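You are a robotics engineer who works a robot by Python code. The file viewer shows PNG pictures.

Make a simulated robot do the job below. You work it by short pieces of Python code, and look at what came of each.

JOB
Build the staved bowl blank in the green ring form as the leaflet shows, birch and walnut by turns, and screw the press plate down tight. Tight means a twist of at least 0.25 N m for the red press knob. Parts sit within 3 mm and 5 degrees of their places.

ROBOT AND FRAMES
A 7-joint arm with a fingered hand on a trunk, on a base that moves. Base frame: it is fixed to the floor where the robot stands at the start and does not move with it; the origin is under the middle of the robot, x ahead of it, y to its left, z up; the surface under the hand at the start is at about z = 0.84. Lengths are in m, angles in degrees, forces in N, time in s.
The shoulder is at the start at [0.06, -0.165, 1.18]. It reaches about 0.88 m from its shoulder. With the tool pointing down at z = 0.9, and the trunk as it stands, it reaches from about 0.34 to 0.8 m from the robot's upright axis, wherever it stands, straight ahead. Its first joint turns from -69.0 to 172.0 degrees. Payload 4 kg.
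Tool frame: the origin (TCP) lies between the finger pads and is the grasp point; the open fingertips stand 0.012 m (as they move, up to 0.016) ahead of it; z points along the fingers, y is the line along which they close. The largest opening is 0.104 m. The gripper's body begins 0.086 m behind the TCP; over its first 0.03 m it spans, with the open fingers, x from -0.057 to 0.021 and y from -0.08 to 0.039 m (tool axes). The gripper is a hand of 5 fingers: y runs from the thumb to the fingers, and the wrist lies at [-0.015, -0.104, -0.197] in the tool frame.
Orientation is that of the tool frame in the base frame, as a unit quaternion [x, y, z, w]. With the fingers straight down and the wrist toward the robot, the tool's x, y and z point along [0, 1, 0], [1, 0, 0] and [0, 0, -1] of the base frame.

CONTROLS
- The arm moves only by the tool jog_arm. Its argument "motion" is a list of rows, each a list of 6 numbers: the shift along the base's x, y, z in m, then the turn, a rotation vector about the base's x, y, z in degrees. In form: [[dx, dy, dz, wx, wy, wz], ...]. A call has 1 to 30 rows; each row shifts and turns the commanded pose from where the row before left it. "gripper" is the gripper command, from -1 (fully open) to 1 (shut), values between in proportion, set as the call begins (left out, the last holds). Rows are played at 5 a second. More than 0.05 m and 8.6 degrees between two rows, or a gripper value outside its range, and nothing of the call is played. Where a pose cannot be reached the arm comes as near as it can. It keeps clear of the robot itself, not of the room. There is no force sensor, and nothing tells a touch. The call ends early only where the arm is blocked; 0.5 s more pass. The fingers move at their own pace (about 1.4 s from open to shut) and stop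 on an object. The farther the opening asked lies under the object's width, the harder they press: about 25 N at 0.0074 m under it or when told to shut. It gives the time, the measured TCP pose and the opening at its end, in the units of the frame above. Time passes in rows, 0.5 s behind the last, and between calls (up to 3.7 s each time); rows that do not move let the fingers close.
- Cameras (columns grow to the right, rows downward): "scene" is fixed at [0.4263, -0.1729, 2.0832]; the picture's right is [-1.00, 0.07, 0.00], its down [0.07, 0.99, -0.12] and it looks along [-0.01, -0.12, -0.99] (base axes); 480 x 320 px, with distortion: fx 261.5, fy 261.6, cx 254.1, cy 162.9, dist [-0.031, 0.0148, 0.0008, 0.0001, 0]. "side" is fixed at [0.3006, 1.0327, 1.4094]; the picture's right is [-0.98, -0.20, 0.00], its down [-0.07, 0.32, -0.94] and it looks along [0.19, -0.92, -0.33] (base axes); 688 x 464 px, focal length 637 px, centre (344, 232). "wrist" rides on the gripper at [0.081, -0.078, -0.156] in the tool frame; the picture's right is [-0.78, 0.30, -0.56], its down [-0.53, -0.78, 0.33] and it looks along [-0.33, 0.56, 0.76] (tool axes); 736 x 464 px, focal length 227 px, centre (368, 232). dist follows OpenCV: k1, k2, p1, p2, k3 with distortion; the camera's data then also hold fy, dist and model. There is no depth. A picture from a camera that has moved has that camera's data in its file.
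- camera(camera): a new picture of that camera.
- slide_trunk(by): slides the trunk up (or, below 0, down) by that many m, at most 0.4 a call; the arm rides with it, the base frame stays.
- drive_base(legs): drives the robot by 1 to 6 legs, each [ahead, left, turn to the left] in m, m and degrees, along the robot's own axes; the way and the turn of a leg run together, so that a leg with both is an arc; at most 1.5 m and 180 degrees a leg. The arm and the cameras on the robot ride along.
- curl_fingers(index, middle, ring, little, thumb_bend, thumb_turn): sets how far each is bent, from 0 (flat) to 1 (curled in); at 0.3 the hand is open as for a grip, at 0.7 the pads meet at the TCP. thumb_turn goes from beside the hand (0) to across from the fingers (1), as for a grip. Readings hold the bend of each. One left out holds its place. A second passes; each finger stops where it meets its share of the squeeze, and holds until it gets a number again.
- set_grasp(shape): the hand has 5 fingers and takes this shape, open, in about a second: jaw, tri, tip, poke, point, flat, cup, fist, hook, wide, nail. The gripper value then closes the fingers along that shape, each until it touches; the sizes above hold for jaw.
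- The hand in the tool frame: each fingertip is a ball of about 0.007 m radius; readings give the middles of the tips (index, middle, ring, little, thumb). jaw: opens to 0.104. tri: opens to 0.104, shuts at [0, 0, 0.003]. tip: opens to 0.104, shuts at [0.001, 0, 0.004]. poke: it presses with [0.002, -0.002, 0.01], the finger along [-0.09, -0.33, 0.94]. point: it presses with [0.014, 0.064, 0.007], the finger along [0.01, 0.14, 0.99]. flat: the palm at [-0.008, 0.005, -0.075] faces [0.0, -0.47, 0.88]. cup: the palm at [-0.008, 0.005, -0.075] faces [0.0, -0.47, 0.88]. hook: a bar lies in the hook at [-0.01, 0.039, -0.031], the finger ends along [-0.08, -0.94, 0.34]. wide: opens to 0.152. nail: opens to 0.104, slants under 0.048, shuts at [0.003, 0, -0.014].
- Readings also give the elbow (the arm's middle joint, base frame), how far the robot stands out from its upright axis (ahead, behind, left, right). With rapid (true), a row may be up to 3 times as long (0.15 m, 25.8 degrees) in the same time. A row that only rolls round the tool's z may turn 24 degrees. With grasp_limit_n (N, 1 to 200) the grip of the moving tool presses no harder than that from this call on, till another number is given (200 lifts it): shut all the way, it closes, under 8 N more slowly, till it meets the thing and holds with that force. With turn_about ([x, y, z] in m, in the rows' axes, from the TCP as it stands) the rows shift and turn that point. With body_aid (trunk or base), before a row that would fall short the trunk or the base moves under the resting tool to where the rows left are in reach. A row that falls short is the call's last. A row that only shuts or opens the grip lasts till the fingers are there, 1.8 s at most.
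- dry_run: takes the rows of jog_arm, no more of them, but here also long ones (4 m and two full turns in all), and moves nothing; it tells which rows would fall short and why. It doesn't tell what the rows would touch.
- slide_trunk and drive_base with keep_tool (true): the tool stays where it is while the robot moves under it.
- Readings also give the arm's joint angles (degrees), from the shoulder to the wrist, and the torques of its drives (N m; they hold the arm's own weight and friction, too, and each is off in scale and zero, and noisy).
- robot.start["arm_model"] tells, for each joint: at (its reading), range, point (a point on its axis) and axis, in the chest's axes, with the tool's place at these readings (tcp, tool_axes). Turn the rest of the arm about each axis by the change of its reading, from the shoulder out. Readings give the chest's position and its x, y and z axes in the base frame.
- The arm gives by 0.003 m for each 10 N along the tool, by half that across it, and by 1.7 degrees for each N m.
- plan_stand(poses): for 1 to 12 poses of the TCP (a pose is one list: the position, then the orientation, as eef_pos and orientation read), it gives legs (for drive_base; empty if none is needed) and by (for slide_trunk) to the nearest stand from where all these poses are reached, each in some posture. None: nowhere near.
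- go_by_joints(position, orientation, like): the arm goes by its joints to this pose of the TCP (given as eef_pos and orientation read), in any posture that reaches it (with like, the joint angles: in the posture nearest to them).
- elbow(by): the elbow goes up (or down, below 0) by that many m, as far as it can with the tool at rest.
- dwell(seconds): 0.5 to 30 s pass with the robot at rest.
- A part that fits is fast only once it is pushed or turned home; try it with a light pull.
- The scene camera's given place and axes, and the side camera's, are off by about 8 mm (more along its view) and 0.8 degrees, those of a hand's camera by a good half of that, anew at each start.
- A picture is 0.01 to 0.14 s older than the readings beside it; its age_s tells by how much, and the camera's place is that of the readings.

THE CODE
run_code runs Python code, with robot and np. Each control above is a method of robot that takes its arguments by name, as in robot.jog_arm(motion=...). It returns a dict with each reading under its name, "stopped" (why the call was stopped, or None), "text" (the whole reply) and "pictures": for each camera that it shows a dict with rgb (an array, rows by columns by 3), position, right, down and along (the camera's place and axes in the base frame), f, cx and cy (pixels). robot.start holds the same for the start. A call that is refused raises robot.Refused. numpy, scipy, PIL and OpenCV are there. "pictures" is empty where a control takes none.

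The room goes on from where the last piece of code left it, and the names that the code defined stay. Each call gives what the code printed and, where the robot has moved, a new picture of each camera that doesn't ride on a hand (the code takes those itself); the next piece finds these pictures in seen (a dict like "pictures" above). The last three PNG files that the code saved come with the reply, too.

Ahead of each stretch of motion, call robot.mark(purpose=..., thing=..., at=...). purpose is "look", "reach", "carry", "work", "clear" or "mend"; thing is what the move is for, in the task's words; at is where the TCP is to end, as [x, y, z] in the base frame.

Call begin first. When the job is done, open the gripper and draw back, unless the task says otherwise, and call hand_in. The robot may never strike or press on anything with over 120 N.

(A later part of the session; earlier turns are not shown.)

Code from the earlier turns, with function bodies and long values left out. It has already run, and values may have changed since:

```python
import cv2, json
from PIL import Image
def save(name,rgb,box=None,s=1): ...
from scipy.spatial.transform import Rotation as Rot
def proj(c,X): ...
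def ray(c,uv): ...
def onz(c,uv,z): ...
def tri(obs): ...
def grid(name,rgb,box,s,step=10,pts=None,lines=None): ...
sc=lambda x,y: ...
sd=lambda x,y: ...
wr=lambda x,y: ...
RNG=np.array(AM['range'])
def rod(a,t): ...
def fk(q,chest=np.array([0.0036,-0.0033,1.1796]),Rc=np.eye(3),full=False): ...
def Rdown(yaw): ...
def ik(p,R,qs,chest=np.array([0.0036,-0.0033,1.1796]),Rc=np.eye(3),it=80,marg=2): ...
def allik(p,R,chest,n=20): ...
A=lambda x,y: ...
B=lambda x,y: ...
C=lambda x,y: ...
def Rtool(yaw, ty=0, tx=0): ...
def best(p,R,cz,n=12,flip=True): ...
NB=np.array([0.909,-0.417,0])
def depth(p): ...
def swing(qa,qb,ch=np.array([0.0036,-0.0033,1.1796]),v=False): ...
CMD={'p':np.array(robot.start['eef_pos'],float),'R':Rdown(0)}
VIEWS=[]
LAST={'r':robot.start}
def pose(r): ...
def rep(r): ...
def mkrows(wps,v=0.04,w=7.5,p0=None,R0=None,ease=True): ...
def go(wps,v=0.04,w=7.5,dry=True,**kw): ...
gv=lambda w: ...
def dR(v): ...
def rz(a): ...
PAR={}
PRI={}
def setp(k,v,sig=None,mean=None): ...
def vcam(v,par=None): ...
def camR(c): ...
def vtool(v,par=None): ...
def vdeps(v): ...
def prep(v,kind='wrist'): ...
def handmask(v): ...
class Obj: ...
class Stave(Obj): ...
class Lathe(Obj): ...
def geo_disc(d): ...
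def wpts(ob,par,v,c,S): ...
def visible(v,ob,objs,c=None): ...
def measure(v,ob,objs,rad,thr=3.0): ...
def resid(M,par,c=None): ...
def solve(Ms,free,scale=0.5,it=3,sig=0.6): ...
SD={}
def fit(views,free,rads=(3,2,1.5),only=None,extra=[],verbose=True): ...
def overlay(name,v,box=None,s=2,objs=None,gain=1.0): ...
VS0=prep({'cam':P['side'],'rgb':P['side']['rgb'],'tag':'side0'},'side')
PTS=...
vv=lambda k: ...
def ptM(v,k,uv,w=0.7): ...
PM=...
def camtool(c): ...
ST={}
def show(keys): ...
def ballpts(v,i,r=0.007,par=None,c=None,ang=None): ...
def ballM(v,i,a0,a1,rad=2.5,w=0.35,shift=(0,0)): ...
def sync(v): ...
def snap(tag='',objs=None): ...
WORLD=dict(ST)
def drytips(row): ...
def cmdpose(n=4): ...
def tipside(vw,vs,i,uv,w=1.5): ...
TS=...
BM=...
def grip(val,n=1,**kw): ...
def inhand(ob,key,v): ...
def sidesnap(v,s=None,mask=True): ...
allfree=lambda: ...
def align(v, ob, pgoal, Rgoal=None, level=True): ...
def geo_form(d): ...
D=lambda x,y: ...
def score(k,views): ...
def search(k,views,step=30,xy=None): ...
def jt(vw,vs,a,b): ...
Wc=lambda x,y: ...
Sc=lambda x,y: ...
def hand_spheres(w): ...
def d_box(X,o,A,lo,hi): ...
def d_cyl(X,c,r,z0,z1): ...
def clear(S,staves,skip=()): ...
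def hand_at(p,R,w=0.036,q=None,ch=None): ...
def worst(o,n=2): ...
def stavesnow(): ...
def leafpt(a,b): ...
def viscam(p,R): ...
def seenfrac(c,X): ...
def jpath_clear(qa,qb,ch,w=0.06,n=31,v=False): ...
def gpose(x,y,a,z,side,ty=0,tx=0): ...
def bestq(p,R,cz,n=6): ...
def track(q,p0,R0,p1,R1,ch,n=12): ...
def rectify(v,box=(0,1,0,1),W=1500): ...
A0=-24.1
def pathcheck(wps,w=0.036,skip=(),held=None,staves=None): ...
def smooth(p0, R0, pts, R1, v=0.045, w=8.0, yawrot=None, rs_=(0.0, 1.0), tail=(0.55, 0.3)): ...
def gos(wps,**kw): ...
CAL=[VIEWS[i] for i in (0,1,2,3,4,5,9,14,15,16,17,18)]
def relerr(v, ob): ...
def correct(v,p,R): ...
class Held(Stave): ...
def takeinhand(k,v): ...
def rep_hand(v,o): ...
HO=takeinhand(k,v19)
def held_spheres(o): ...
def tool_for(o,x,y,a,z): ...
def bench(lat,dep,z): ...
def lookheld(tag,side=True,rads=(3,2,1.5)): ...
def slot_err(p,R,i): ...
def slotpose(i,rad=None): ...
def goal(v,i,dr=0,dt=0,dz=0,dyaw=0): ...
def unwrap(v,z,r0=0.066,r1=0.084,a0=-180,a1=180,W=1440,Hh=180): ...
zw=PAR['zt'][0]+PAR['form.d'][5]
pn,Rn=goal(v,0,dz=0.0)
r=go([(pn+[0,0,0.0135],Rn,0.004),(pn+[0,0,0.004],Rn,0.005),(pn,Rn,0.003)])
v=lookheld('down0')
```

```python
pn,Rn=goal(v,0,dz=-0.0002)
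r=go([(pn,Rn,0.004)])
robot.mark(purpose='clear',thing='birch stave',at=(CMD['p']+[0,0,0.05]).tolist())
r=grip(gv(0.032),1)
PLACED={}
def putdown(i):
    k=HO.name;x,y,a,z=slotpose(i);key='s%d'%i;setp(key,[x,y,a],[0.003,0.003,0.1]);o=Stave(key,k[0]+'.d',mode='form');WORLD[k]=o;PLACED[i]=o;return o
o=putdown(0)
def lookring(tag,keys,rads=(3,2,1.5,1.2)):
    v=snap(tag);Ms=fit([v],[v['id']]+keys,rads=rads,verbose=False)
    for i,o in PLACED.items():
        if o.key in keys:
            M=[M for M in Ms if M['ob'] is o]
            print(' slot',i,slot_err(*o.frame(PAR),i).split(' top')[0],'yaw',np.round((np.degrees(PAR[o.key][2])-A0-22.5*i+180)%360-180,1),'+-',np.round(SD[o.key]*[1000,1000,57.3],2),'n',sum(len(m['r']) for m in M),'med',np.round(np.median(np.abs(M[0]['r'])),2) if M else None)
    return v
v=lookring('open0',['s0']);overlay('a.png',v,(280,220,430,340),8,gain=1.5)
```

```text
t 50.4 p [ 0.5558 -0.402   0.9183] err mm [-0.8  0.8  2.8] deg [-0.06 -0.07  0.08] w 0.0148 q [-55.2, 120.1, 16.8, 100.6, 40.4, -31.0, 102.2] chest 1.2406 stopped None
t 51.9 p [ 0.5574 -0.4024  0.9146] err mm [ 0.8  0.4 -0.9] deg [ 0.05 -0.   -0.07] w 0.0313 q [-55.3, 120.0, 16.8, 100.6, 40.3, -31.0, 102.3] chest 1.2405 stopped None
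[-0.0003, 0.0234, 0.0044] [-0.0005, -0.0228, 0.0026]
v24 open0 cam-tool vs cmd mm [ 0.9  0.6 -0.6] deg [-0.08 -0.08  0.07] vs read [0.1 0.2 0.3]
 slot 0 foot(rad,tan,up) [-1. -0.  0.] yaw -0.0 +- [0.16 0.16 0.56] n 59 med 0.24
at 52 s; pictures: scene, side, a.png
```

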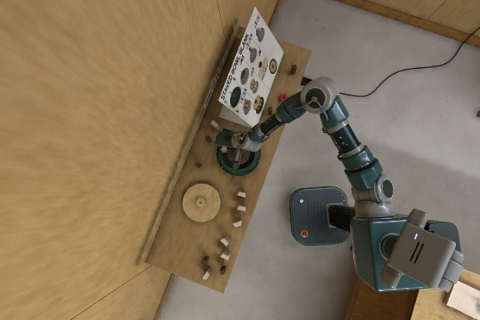

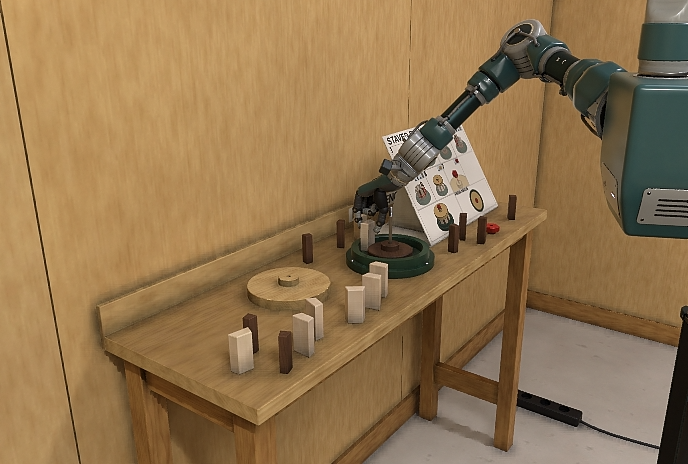

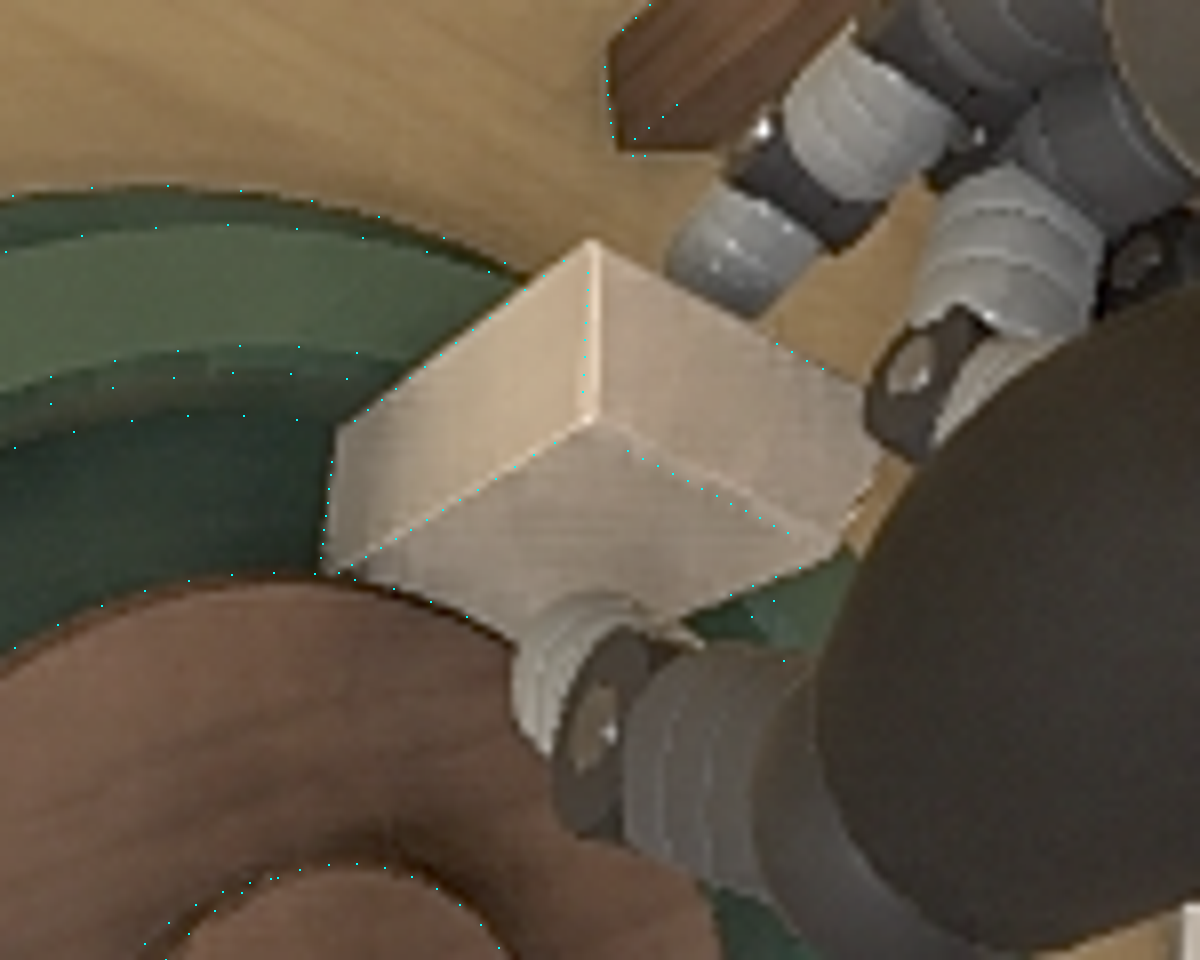

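```python
src3=r'''
def yawof(R): return np.degrees(np.arctan2(R[1,1],R[0,1]))
def evalpath(wps,w,held,staves,skip):
    p0,R0=CMD['p'],CMD['R'];q=np.array(LAST['r']['joint angles']);ch=np.array(LAST['r']['chest position']);pe=wps[-1][0];ps=p0
    hs=hand_spheres(w);worst_=9;who='';okall=True;mq=999
    for wp in wps:
        p1,R1=wp[0],wp[1];rv=Rot.from_matrix(R1@R0.T).as_rotvec()
        for s in (0.33,0.67,1):
            p=p0+(p1-p0)*s;R=dR(rv*s)@R0;q,ok=ik(p,R,q,ch,it=15);okall&=ok;mq=min(mq,np.minimum(q-RNG[:,0],RNG[:,1]-q).min())
            S=hand_at(p,R,w,q,ch)
            if held is not None: T=held.copy();T[:,:3]=T[:,:3]@R.T+p;S=np.r_[S,T]
            near=min(np.linalg.norm((p-pe)[:2]),np.linalg.norm((p-ps)[:2]))
            need=min(0.022,near*1.0)
            if near<0.002: continue
            for k,x in clear(S,staves,skip).items():
                if x-need<worst_: worst_=x-need;who=k
        p0,R0=p1,R1
    return worst_,who,okall,q,mq
def plan(pg,Rg,w,held=None,up0=0.03,up1=0.04,skip=('table',),yawrot=None,vias=None,staves=None):
    staves=stavesnow() if staves is None else staves;p0=CMD['p'];best=None;out=[]
    for z in [0.955,0.975,0.995,1.015,1.035,1.055,1.075,1.095]:
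        z0=max(z,p0[2]+up0);z1=max(z,pg[2]+up1)
        for via in (vias or [None,-0.05,-0.1]):
            pts=[np.r_[p0[:2],p0[2]+(z0-p0[2])*0.6],np.r_[p0[:2],z0]]
            if via is not None:
                m=(p0+pg)/2;m[2]=max(z0,z1);pts.append(m+NB*via if np.isscalar(via) else np.r_[via[:2],m[2]])
            pts+=[np.r_[pg[:2],z1],np.r_[pg[:2],pg[2]+(z1-pg[2])*0.6],pg]
            L=np.linalg.norm(np.diff(np.array([p0]+pts),axis=0),axis=1).sum()
            out.append((L,pts,(0.8*(z0-p0[2])/L,1-0.8*(z1-pg[2])/L)))
    out.sort(key=lambda a:a[0])
    for L,pts,rr in out:
        wps=smooth(p0,CMD['R'],pts,Rg,yawrot=yawrot,rs_=rr);e=evalpath(wps,w,held,staves,skip)
        if best is None or e[0]>best[0][0]: best=(e,wps,L)
        if e[0]>=-0.001: best=(e,wps,L);break
    e,wps,L=best;print(' path len %.2f rows %d top %.3f margin %.0f mm (%s) ik %s q~%s jm %.0f'%(L,len(wps),max(x[0][2] for x in wps),e[0]*1000,e[1],e[2],np.round(e[3]),e[4]))
    return wps if e[0]>-0.006 else None
def gos(wps,**kw):
    rows,p,R=mkrows(wps,w=8.55)
    # test the whole path, merged into at most 30 rows
    if len(wps)>30 or len(rows)>30: test=[r_ for r_ in mkrows([(x[0],x[1],1.0) for x in wps[1::2]+[wps[-1]]],w=180)[0]]
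    else: test=rows
    t=robot.dry_run(motion=test[:30])['text']
    if not t.startswith('every row'): print('DRY:',t);return None
    return go(wps,w=8.55,dry=False,**kw)
def approach(k,side,ty=0,tx=0,yawrot=None,w=0.037,**kw):
    global CUR
    CUR=(k,side,ty,tx);p,R=gpose(*stavesnow()[k],side,ty,tx)
    wps=plan(p+[0,0,0.04],R,w,yawrot=yawrot,up1=0.02,**kw)
    if wps is None: return None
    robot.mark(purpose='reach',thing=('birch' if k[0]=='B' else 'walnut')+' stave',at=p.tolist())
    r=gos(wps,gripper=gv(w))
    if r is None or r['stopped']: return None
    return lookat(k,'hover')
def lookat(k,tag):
    v=snap(tag+k);old=PAR[k].copy();setp(k,old,[0.0006,0.0006,0.02])
    Ms=fit([v],[v['id'],k],rads=(4,3,2,1.5,1.2),verbose=False);s=score(k,[v])
    print(' ',k,'score',np.round(s[0],2),s[1],'shift',np.round((PAR[k]-old)*[1000,1000,57.3],1));v['score']=s[0];return v
def descend(v):
    k,side,ty,tx=CUR;p,R=gpose(*stavesnow()[k],side,ty,tx);pn,Rn=correct(v,p,R)
    r=go([(pn+[0,0,0.016],Rn,0.013),(pn+[0,0,0.003],Rn,0.007),(pn,Rn,0.004)])
    if r is None: return None
    v=lookat(k,'at');e,Rr=relerr(v,ST[k]);print('  centring mm',np.round(e*1000,1))
    if v['score']>0.45 and (abs(e[0])>(0.0018 if k[0]=='B' else 0.0013) or abs(e[1])>0.0013 or abs(e[2])>0.0025):
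        p,R=gpose(*stavesnow()[k],side,ty,tx);pn,Rn=correct(v,p,R);go([(pn,Rn,0.004)])
        v=lookat(k,'at');e,Rr=relerr(v,ST[k]);print('  centring mm',np.round(e*1000,1))
    return v
def close(v,lim=4):
    global HO
    k=CUR[0];r=grip(1,1,grasp_limit_n=lim)
    if r['gripper_width']>0.0185: r=grip(1,2)
    HO=takeinhand(k,v);return lookheld('grip'+k,side=False)
def ringpose(i,dr=0,dt=0,dz=0):
    x,y,a,z=slotpose(i);F=PAR['form'][:2];r=np.hypot(x-F[0],y-F[1]);a2=a+dt/r
    return (F[0]+(r+dr)*np.cos(a2),F[1]+(r+dr)*np.sin(a2),a2,z+dz)
def goal(v,i,dr=0,dt=0,dz=0):
    x,y,a,z=ringpose(i,dr,dt,dz);return align(v,HO,[x,y,z],rz(a))
def carry(i,dt=0.009,dr=0.0,dz=0.03,yawrot=None,**kw):
    ph,Rh=tool_for(HO,*ringpose(i,dr,dt,dz))
    wps=plan(ph,Rh,0.018,held=held_spheres(HO),yawrot=yawrot,up0=0.05,up1=0.05,**kw)
    if wps is None: return None
    robot.mark(purpose='carry',thing=('birch' if HO.name[0]=='B' else 'walnut')+' stave',at=tool_for(HO,*slotpose(i))[0].tolist())
    r=gos(wps)
    if r is None or r['stopped']: return None
    return lookslot(i,'hover')
def gaps(p,R,dk,i):
    # gap (foot inner, foot outer, top inner, top outer) to each placed neighbour, mm
    out={}
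    V=Stave('x',dk).verts(PAR)@R.T+p
    for j,sg in (((i-1)%16,-1),((i+1)%16,1)):
        if j in PLACED:
            o=PLACED[j];pb,Rb=o.frame(PAR);N,D=o.planes(PAR);f=1 if sg<0 else 3
            ids=[3,0,7,4] if sg<0 else [2,1,6,5]
            out[j]=np.round((((V[ids]-pb)@Rb)@N[f]-D[f])*1000,1)
    return out
def ring_err(p,R,i):
    F=PAR['form'][:2];x,y,a,z=slotpose(i);r0=np.hypot(x-F[0],y-F[1]);o=[]
    for q in (p,p+R[:,2]*PAR['H'][0]):
        d=q[:2]-F;az=np.arctan2(d[1],d[0]);o.append([np.hypot(*d)-r0,((az-a+np.pi)%(2*np.pi)-np.pi)*r0])
    d=p[:2]-F;yaw=(np.arctan2(R[1,0],R[0,0])-np.arctan2(d[1],d[0])+np.pi)%(2*np.pi)-np.pi
    return np.array(o[0]),np.array(o[1]),p[2]-z,np.degrees(yaw)
def lookslot(i,tag):
    v=lookheld(tag+str(i));p,R=HO.frame(PAR,v);f,t,dz,yaw=ring_err(p,R,i);v['err']=(f,t,dz,yaw)
    print('  foot rad,tan',np.round(f*1000,1),'top',np.round(t*1000,1),'up %.1f yaw %.1f'%(dz*1000,yaw),'gaps',gaps(p,R,HO.dk,i));return v
def ringreport():
    for i in sorted(PLACED):
        p,R=PLACED[i].frame(PAR);f,t,dz,yaw=ring_err(p,R,i);g=gaps(p,R,PLACED[i].dk,i).get((i-1)%16)
        print('  slot',i,np.round(f*1000,1),'yaw %.1f'%yaw,'gap to prev',None if g is None else g[:2])
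def crop(v,name='a.png',box=(270,205,440,350),s=7,gain=1.5): overlay(name,v,box,s,gain=gain)
'''
open('lib3.py','w').write(src3);exec(src3)
v=approach('W5','I',5)
if v: overlay('a.png',v,None,2,gain=1.3)
```

```text
path len 0.39 rows 10 top 1.015 margin 5 mm (rod) ik True q~[ 14. 113. -56. 125.  31. -38. 111.] jm 11
t 54.4 p [ 0.3537 -0.4714  0.9386] err mm [-2.6 -0.9  0. ] deg [-0.16  0.08  0.07] w 0.0371 q [15.5, 114.0, -56.3, 126.0, 31.4, -39.1, 111.1] chest 1.2409 stopped None
v25 hoverW5 cam-tool vs cmd mm [-2.1 -0.3 -0.2] deg [-0.15  0.02  0.08] vs read [ 0.5  0.6 -0.2]
  W5 score 0.87 75 shift [-0.1  0.3  0.5]
at 54 s; pictures: scene, side, a.png
```

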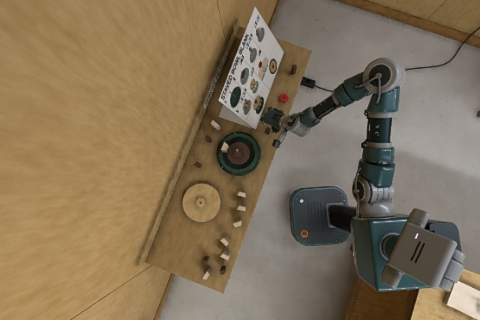

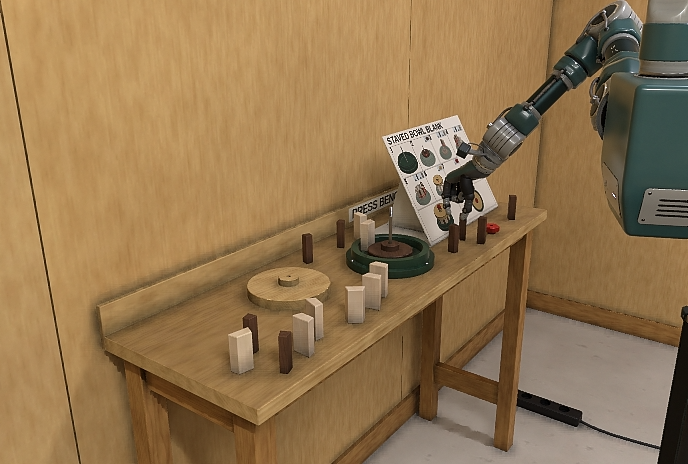

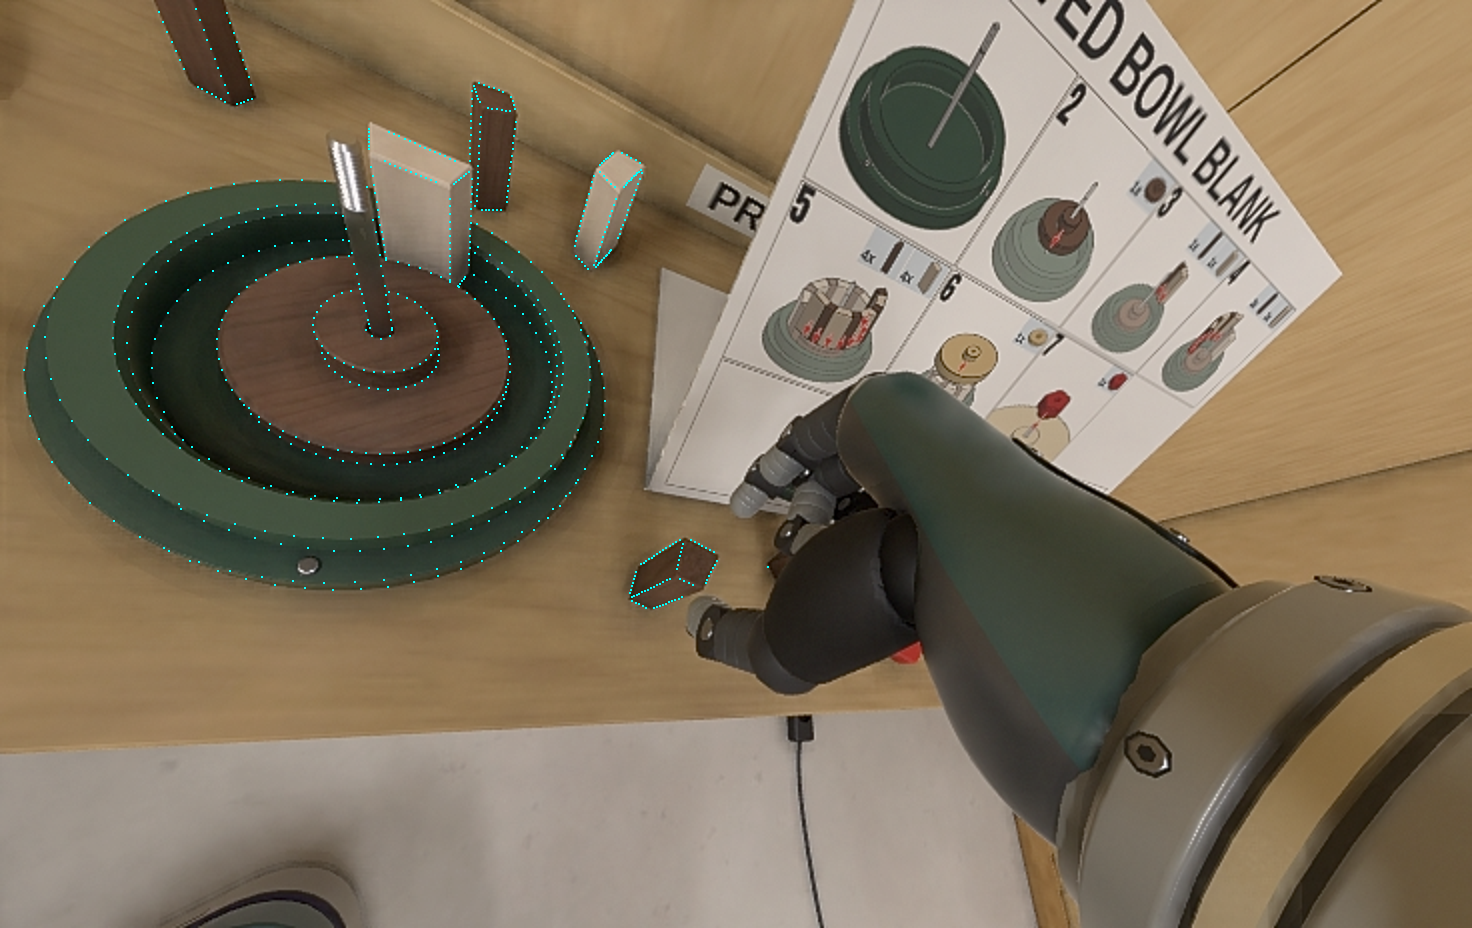

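```python
CAL+=[VIEWS[i] for i in (19,24,25)]
def recal(extra_keys=[]):
    keys=['he','side','scene','zt','H','B.d','W.d','disc','disc2','disc3','disc.d','plate','plate.d','form','form.d','tipr','disc.h']+list(ST)+list(PTS)+[x['id'] for x in CAL]+extra_keys
    fit(CAL+[VS0],keys,rads=(1.5,1.2),extra=PM+BM+TS)
recal(['s0']);show(['he','zt','H','B.d','W.d','form','form.d','disc3','disc.d']);ringreport()
v=descend(v)
e,_=relerr(v,ST['W5'])
if v['score']>0.45 and np.abs(e).max()<0.0025:
    v=close(v);crop(v,box=(300,230,420,330),s=9)
```

```text
n 8810 med 0.154
he [-2.75  3.88  4.17 -0.09 -0.01  0.29] +- [0.37 0.39 0.47 0.04 0.03 0.06]
zt [839.07] +- [0.56]
H [68.28] +- [0.09]
B.d [38.59 28.37 17.88] +- [0.08 0.08 0.05]
W.d [19.26 14.08 18.61] +- [0.08 0.09 0.06]
form [ 500.49 -376.45   -0.01] +- [0.32 0.36 1.15]
form.d [ 17.47 104.86  16.93  91.84  77.36  37.03   3.96 135.86  75.32   2.88] +- [0.15 0.09 0.17 0.08 0.07 0.12 0.06 3.   0.06 0.12]
disc3 [ 500.83 -375.78   -0.  ] +- [0.33 0.37 0.17]
disc.d [53.22 12.38 21.72 14.7   4.58] +- [0.06 0.15 0.04 0.15 0.08]
  slot 0 [-1.2  0.1] yaw -0.1 gap to prev None
t 55.7 p [ 0.3558 -0.4691  0.8999] err mm [-1.2  0.5  0.3] deg [-0.19  0.11 -0.06] w 0.0371 q [15.4, 107.3, -59.1, 123.1, 25.0, -41.4, 113.5] chest 1.2409 stopped None
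v26 atW5 cam-tool vs cmd mm [-0.2  1.9 -1.7] deg [-0.07  0.09 -0.17] vs read [ 1.   1.4 -1.9]
  W5 score 0.79 76 shift [0.1 0.3 0.5]
  centring mm [-1.6 -0.7 -0.2]
t 56.3 p [ 0.355  -0.4697  0.901 ] err mm [-0.3  0.6  1.3] deg [-0.13  0.01 -0.23] w 0.0371 q [15.4, 107.8, -59.5, 123.2, 24.6, -40.5, 113.6] chest 1.2409 stopped None
v27 atW5 cam-tool vs cmd mm [-0.3  1.1  0.8] deg [-0.23  0.11 -0.19] vs read [ 0.   0.5 -0.6]
  W5 score 0.81 74 shift [-0.  -0.   0.1]
  centring mm [-0.1  0.3  0.1]
t 58.0 p [ 0.355  -0.4697  0.901 ] err mm [-0.3  0.6  1.3] deg [-0.13  0.01 -0.23] w 0.0151 q [15.5, 107.8, -59.5, 123.2, 24.6, -40.5, 113.6] chest 1.2409 stopped None
[0.0011, 0.0118, 0.0044] [-0.0001, -0.0174, 0.0028]
v28 gripW5 cam-tool vs cmd mm [-0.2  1.1  0.8] deg [-0.23  0.11 -0.2 ] vs read [ 0.1  0.5 -0.6]
 held pts 44 med 0.25 in hand [-0.2 -0.2  4. ] [ 0.   -0.05 -2.19] +- [0.31 0.49 0.58 0.6  0.28 1.19]
at 58 s; pictures: scene, side, a.png
```

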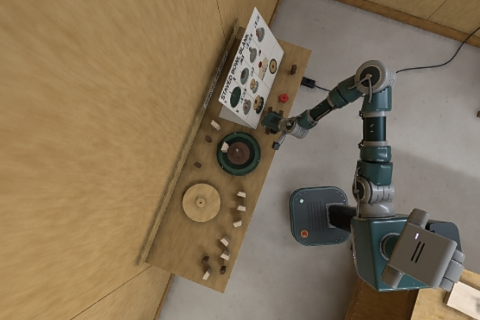

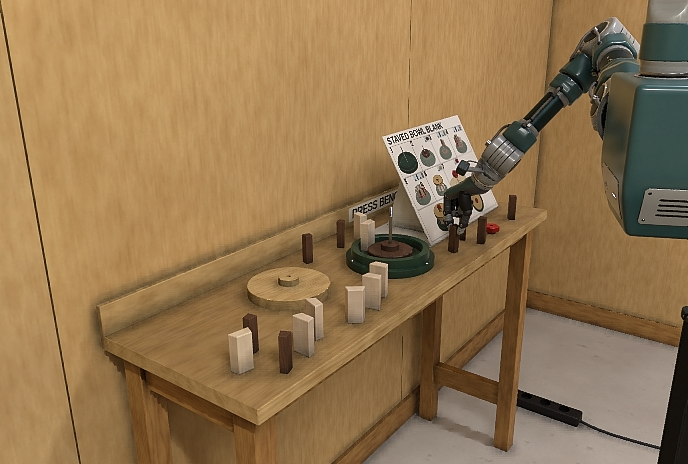

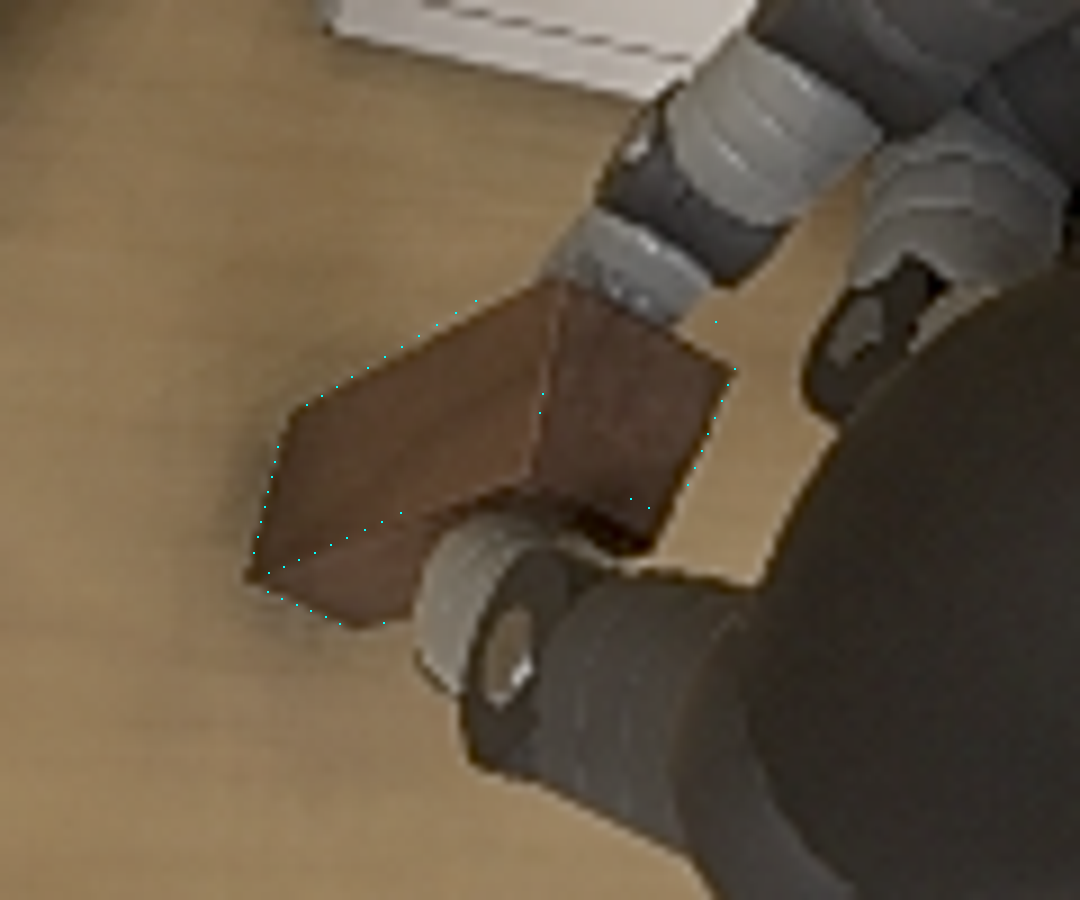

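```python
src4=r'''
def scoreob(ob,views):
    tot=0;n=0
    for v in views:
        r=visible(v,ob,v['objs'])
        if r is None or len(r[0])==0: continue
        M=measure(v,ob,v['objs'],1.5);n+=len(r[0])
        if M is not None: e=resid(M,PAR);tot+=(np.exp(-0.5*(e/0.45)**2)*M['w']).sum()
    return tot/max(n,1),n
def fitheld(v,side=True):
    key=HO.key;y=(v['tips'][0][1]+v['tips'][4][1])/2+0.0004;PRI[key][0][1]=y;PRI[key][1][1]=0.0007;PRI[key][1][0]=0.0008
    stat=[o for o in v['objs'] if o is not HO]
    try: fit([v],[v['id']],rads=(4,2.5,1.5),only=stat,verbose=False)
    except Exception as e: pass
    vv=[v]
    if side:
        if 'side' not in v: v['side']=sidesnap(v)
        vv.append(v['side'])
    x0=PAR[key].copy();x0[1]=y;out=[]
    for rx,ry in [(None,None),(-5,0),(-2.5,0),(0,0),(2.5,0),(5,0),(0,3),(0,-3)]:
        PAR[key]=x0.copy()
        if rx is not None: PAR[key][3:]=np.radians([rx,ry,0])
        try: fit([v],[key],rads=(3,2,1.5),only=[HO],verbose=False)
        except Exception as e: continue
        out.append((scoreob(HO,[v])[0],PAR[key].copy()))
    out.sort(key=lambda a:-a[0]);PAR[key]=out[0][1]
    fit(vv,[v['id'],key],rads=(1.5,1.2),verbose=False);s=scoreob(HO,[v]);v['score']=s[0];v['inhand']=PAR[key].copy()
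    print('  held score %.2f n %d'%s,end=' ');rep_hand(v,HO);return v
def lookheld(tag,side=True): return fitheld(snap(tag,list(WORLD.values())+[HO]),side)
'''
open('lib4.py','w').write(src4);exec(src4)
fitheld(v,False);crop(v,box=(300,230,420,330),s=9)
```

```text
held score 0.87 n 50 in hand [ 0.3 -2.7  4. ] [-2.71 -0.3  -1.93] +- [0.31 0.42 0.56 0.45 0.26 1.03]
at 58 s; pictures: a.png
```

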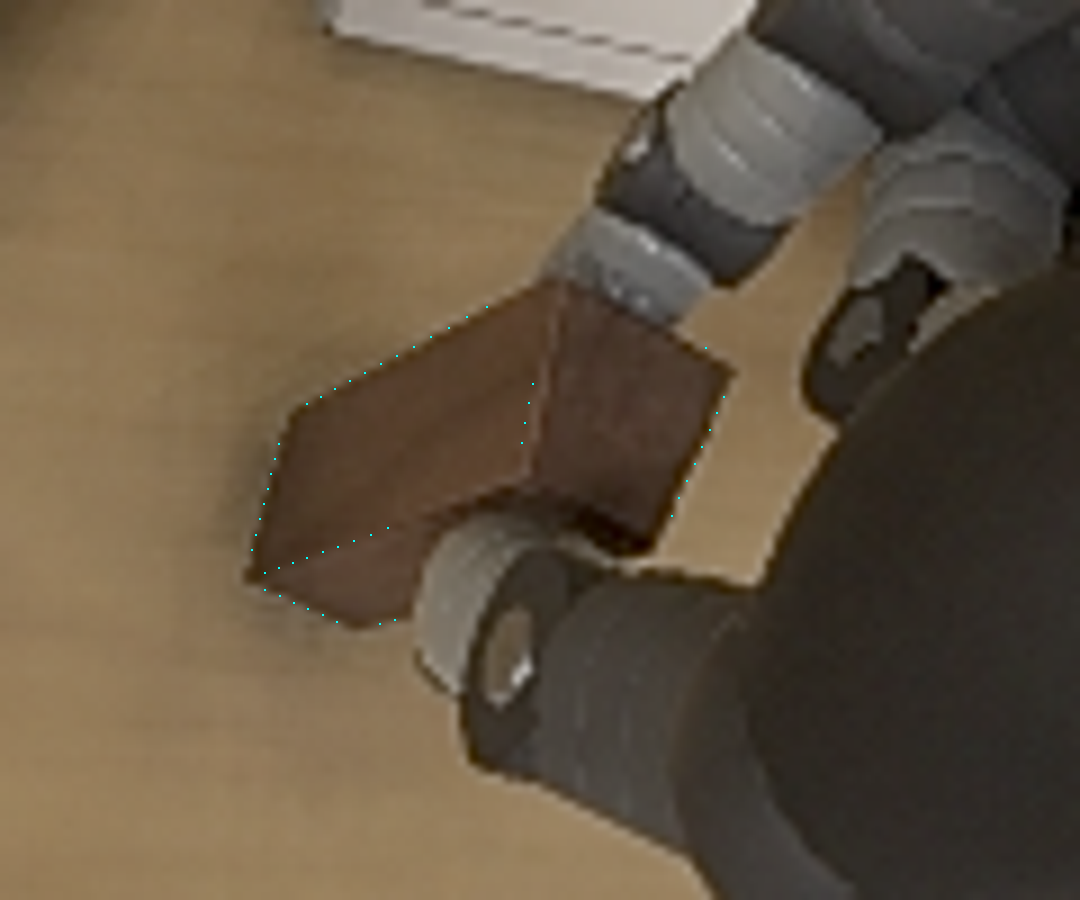

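```python
v=carry(1)
if v: crop(v);overlay('b.png',v['side'],(330,180,420,270),10,gain=1.3)
```

```text
path len 0.50 rows 13 top 1.055 margin -1 mm (rod) ik False q~[-53. 124.  17.  91. 114. -16.  11.] jm 2
t 61.3 p [ 0.5667 -0.368   0.9471] err mm [-1.3  1.7  0.5] deg [-0.13  0.08  0.02] w 0.0146 q [-51.1, 124.3, 14.2, 92.4, 112.1, -15.7, 13.0] chest 1.2402 stopped None
v29 hover1 cam-tool vs cmd mm [ 1.4  1.4 -1.1] deg [-0.03  0.07  0.06] vs read [ 2.8 -0.2 -1.6]
  held score 0.87 n 52 in hand [ 0.2 -2.2  3.4] [-0.95 -0.29 -2.43] +- [0.27 0.27 0.46 0.3  0.26 0.87]
  foot rad,tan [-1.  10.3] top [ 1.1 10.2] up 30.1 yaw -0.3 gaps {0: array([ 9. , 11.4,  9.4, 11.8])}
at 61 s; pictures: scene, side, a.png, b.png
```

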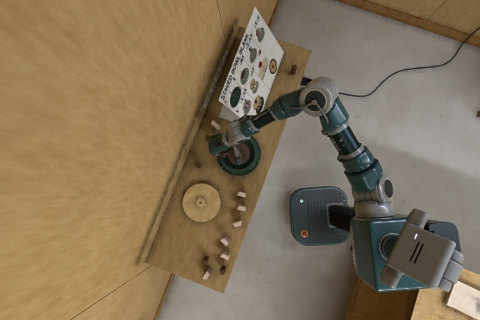

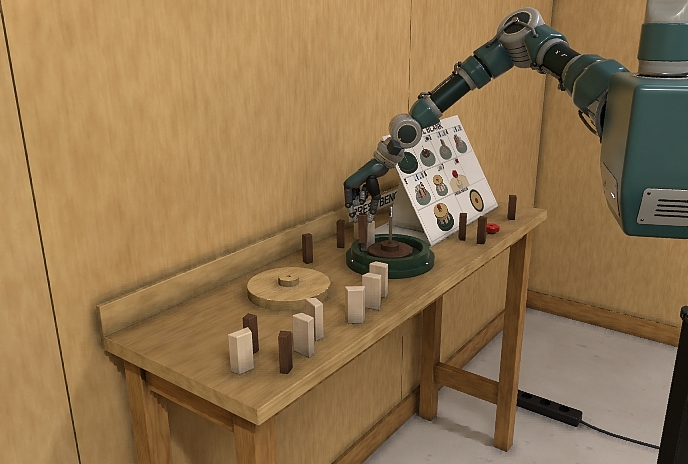

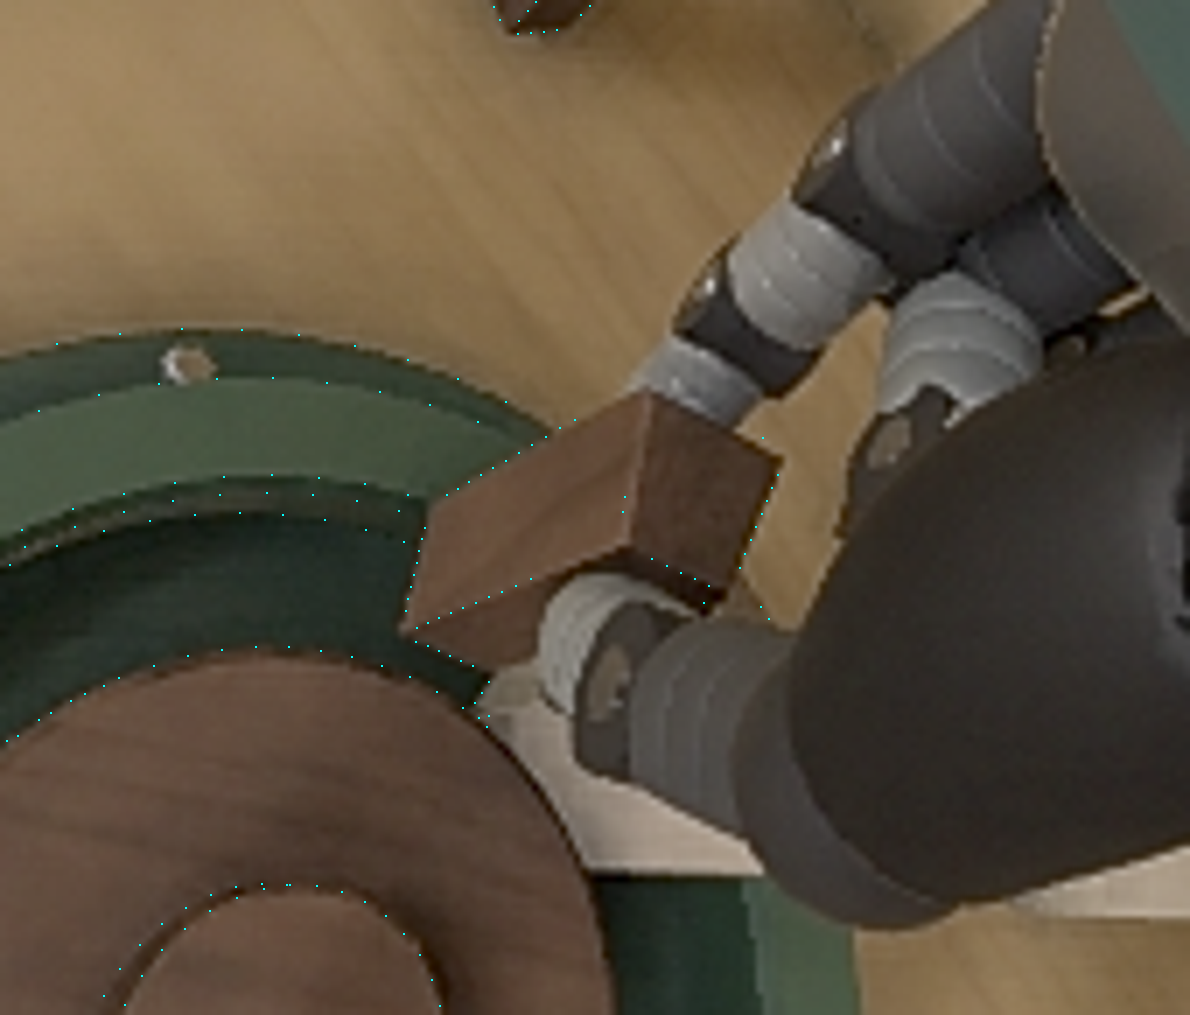

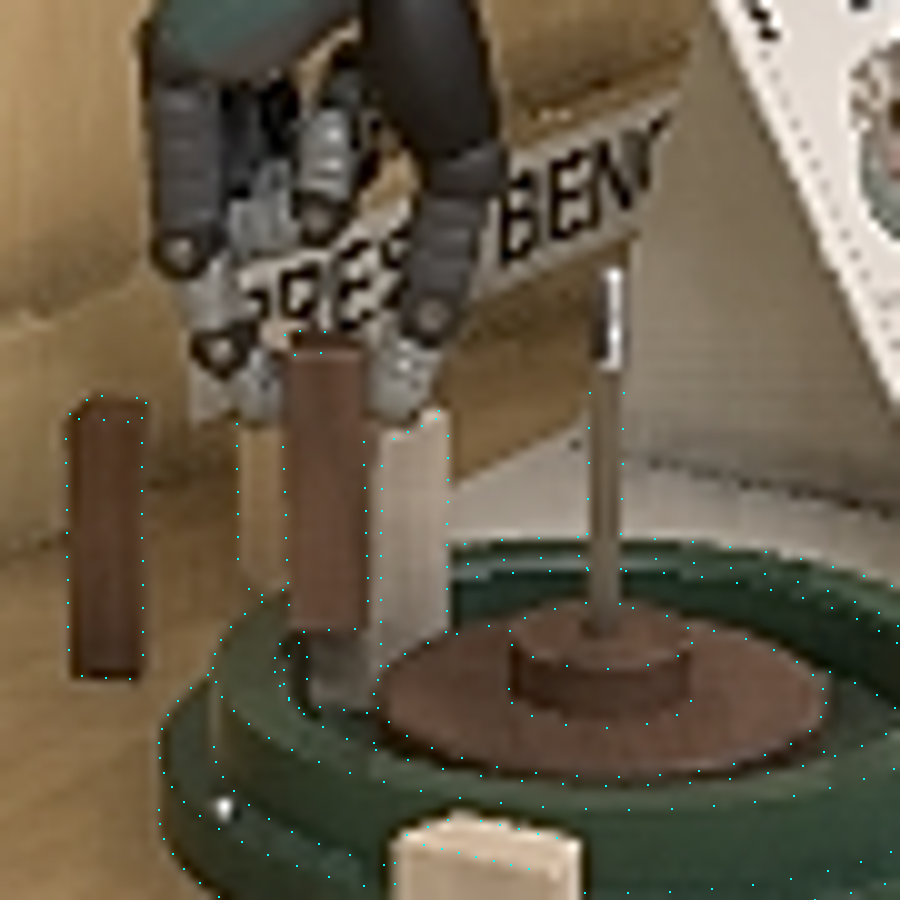

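```python
def stage(v,i,dr=0,dt=0,dz=0,first=None,tag='mid',vv=0.005):
    pn,Rn=goal(v,i,dr,dt,dz);wps=[]
    if first is not None:
        p1,R1=goal(v,i,*first);wps.append((p1,R1,0.008))
    wps.append((pn,Rn,vv));r=go(wps)
    return lookslot(i,tag) if r else None
v=stage(v,1,-0.0003,0.003,0.006,first=(-0.0003,0.004,0.022))
crop(v)
```

```text
t 63.7 p [ 0.5666 -0.3776  0.9229] err mm [-0.7 -0.4  0.2] deg [ 0.06 -0.14  0.06] w 0.0135 q [-52.0, 134.8, 0.8, 93.4, 110.5, 0.2, 28.8] chest 1.2402 stopped None
v30 mid1 cam-tool vs cmd mm [ 1.1  0.3 -0.9] deg [-0.02 -0.02  0.09] vs read [ 1.9  0.6 -1.1]
  held score 0.81 n 44 in hand [-0.2 -2.1  3.2] [-1.37  0.15 -2.16] +- [0.29 0.28 0.47 0.42 0.28 1.04]
  foot rad,tan [0.4 1.6] top [-0.2  1. ] up 5.6 yaw 0.8 gaps {0: array([1.6, 1.9, 0.9, 1.2])}
at 64 s; pictures: scene, side, a.png
```

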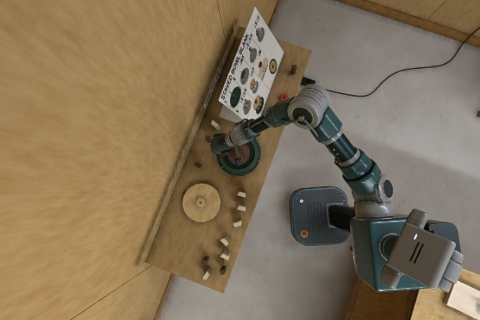

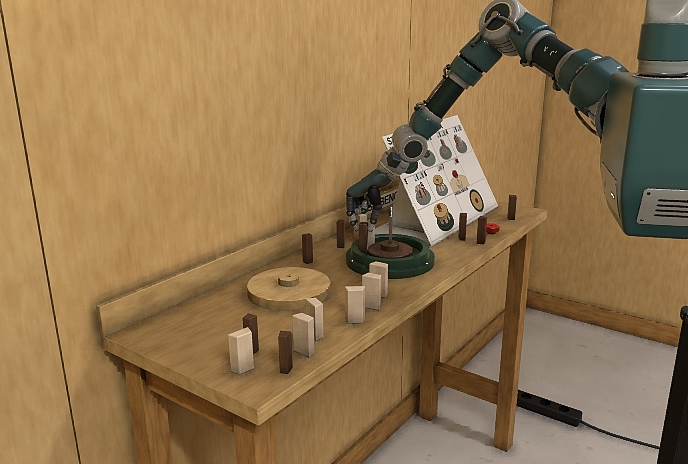

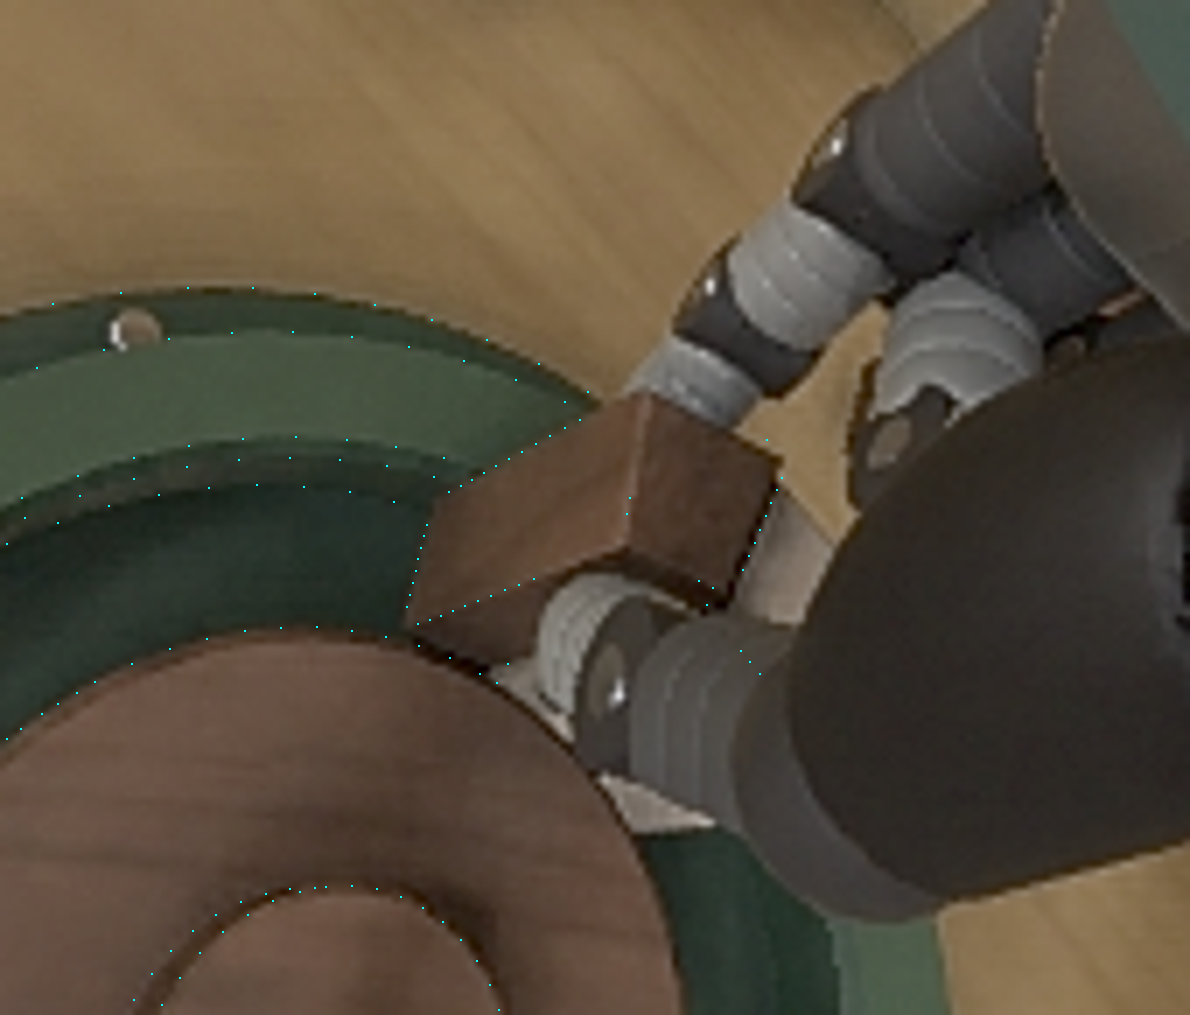

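```python
v=stage(v,1,-0.0002,0.0002,0.0004,tag='down',vv=0.003)
crop(v)
```

```text
t 64.5 p [ 0.5678 -0.3777  0.918 ] err mm [0.6 0.5 0.6] deg [ 0.   -0.14  0.13] w 0.0144 q [-53.1, 140.5, -3.6, 93.4, 114.3, 4.3, 31.8] chest 1.241 stopped None
v31 down1 cam-tool vs cmd mm [ 1.4  0.4 -1. ] deg [-0.12 -0.06  0.1 ] vs read [ 0.8 -0.1 -1.5]
  held score 0.76 n 44 in hand [ 0.1 -2.4  3.7] [-1.46  0.36 -1.64] +- [0.28 0.39 0.49 0.61 0.33 1.14]
  foot rad,tan [0.5 1.3] top [0.5 1.2] up 0.6 yaw -1.4 gaps {0: array([1.7, 1.1, 1.6, 1.1])}
at 64 s; pictures: scene, side, a.png
```

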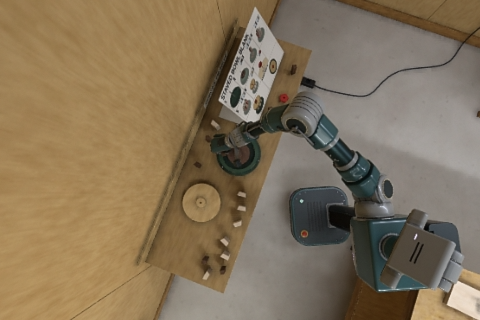

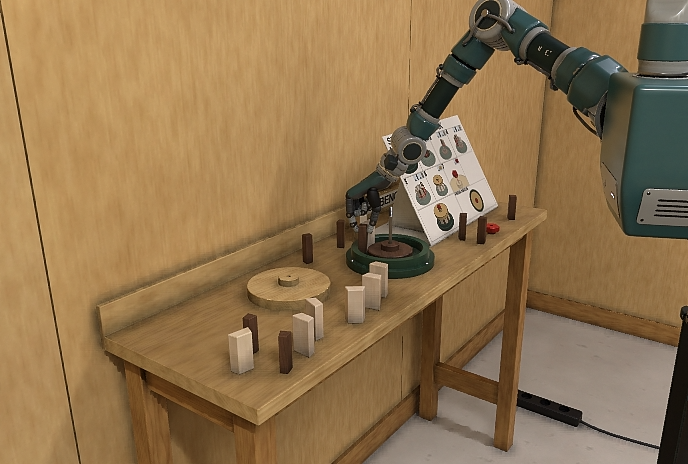

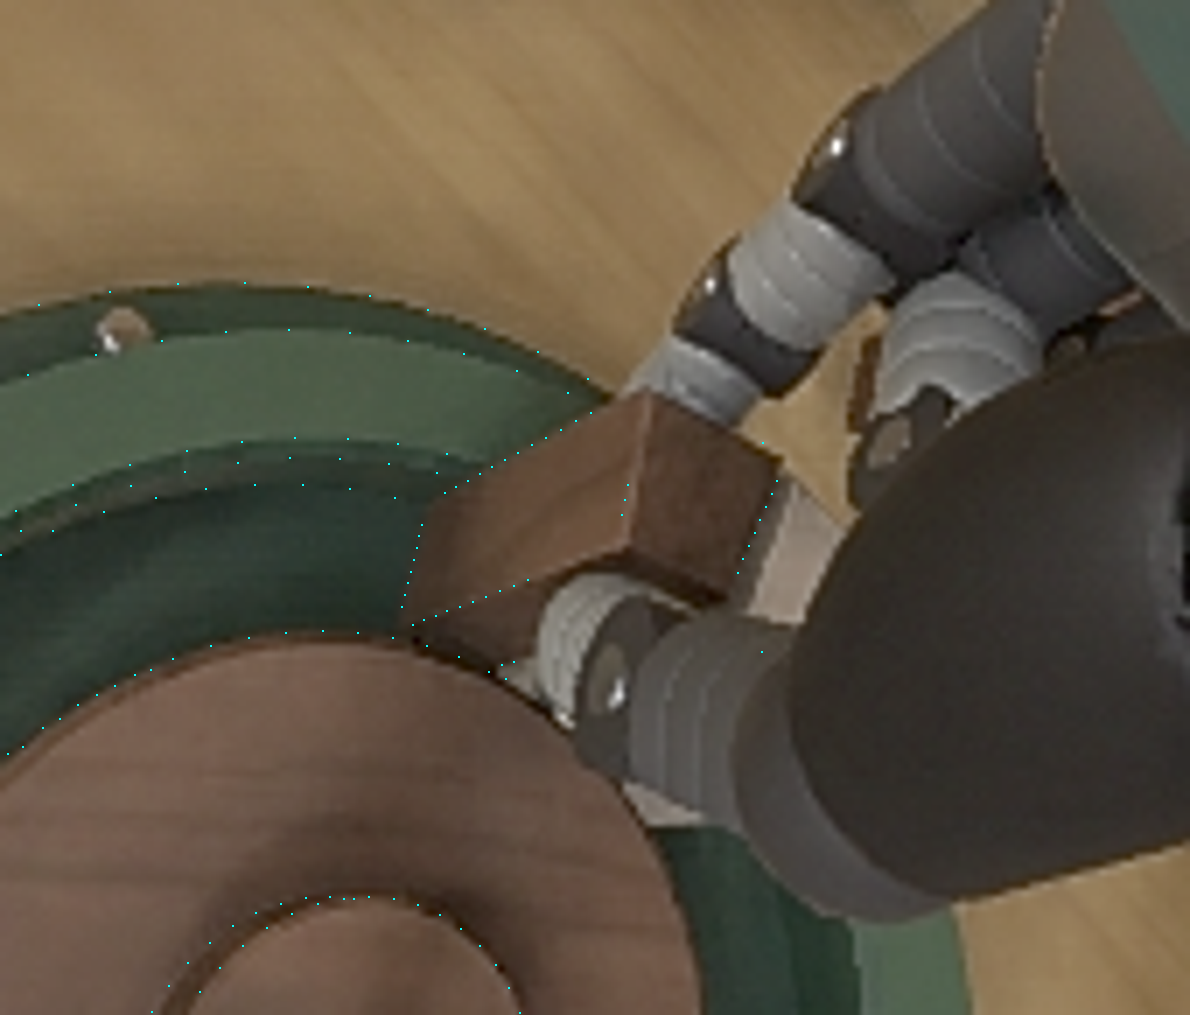

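```python
v=stage(v,1,0.0,-0.0001,0.0012,tag='down',vv=0.003)
crop(v,box=(310,240,410,330),s=11)
```

```text
t 65.2 p [ 0.5664 -0.3804  0.9195] err mm [-0.3 -0.9  1.5] deg [-0.13 -0.01 -0.18] w 0.0149 q [-52.8, 139.9, -3.4, 93.3, 113.7, 3.8, 31.7] chest 1.241 stopped None
v32 down1 cam-tool vs cmd mm [ 1.2 -0.1 -0.9] deg [-0.13 -0.08 -0.18] vs read [ 1.5  0.8 -2.4]
  held score 0.69 n 41 in hand [-0.4 -1.8  3. ] [ 0.01  1.3  -1.97] +- [0.29 0.38 0.5  0.76 0.32 1.12]
  foot rad,tan [-1.4 -1.2] top [ 0.3 -2.3] up 1.4 yaw 1.1 gaps {0: array([-1. , -1.4, -2. , -2.4])}
at 65 s; pictures: scene, side, a.png
```

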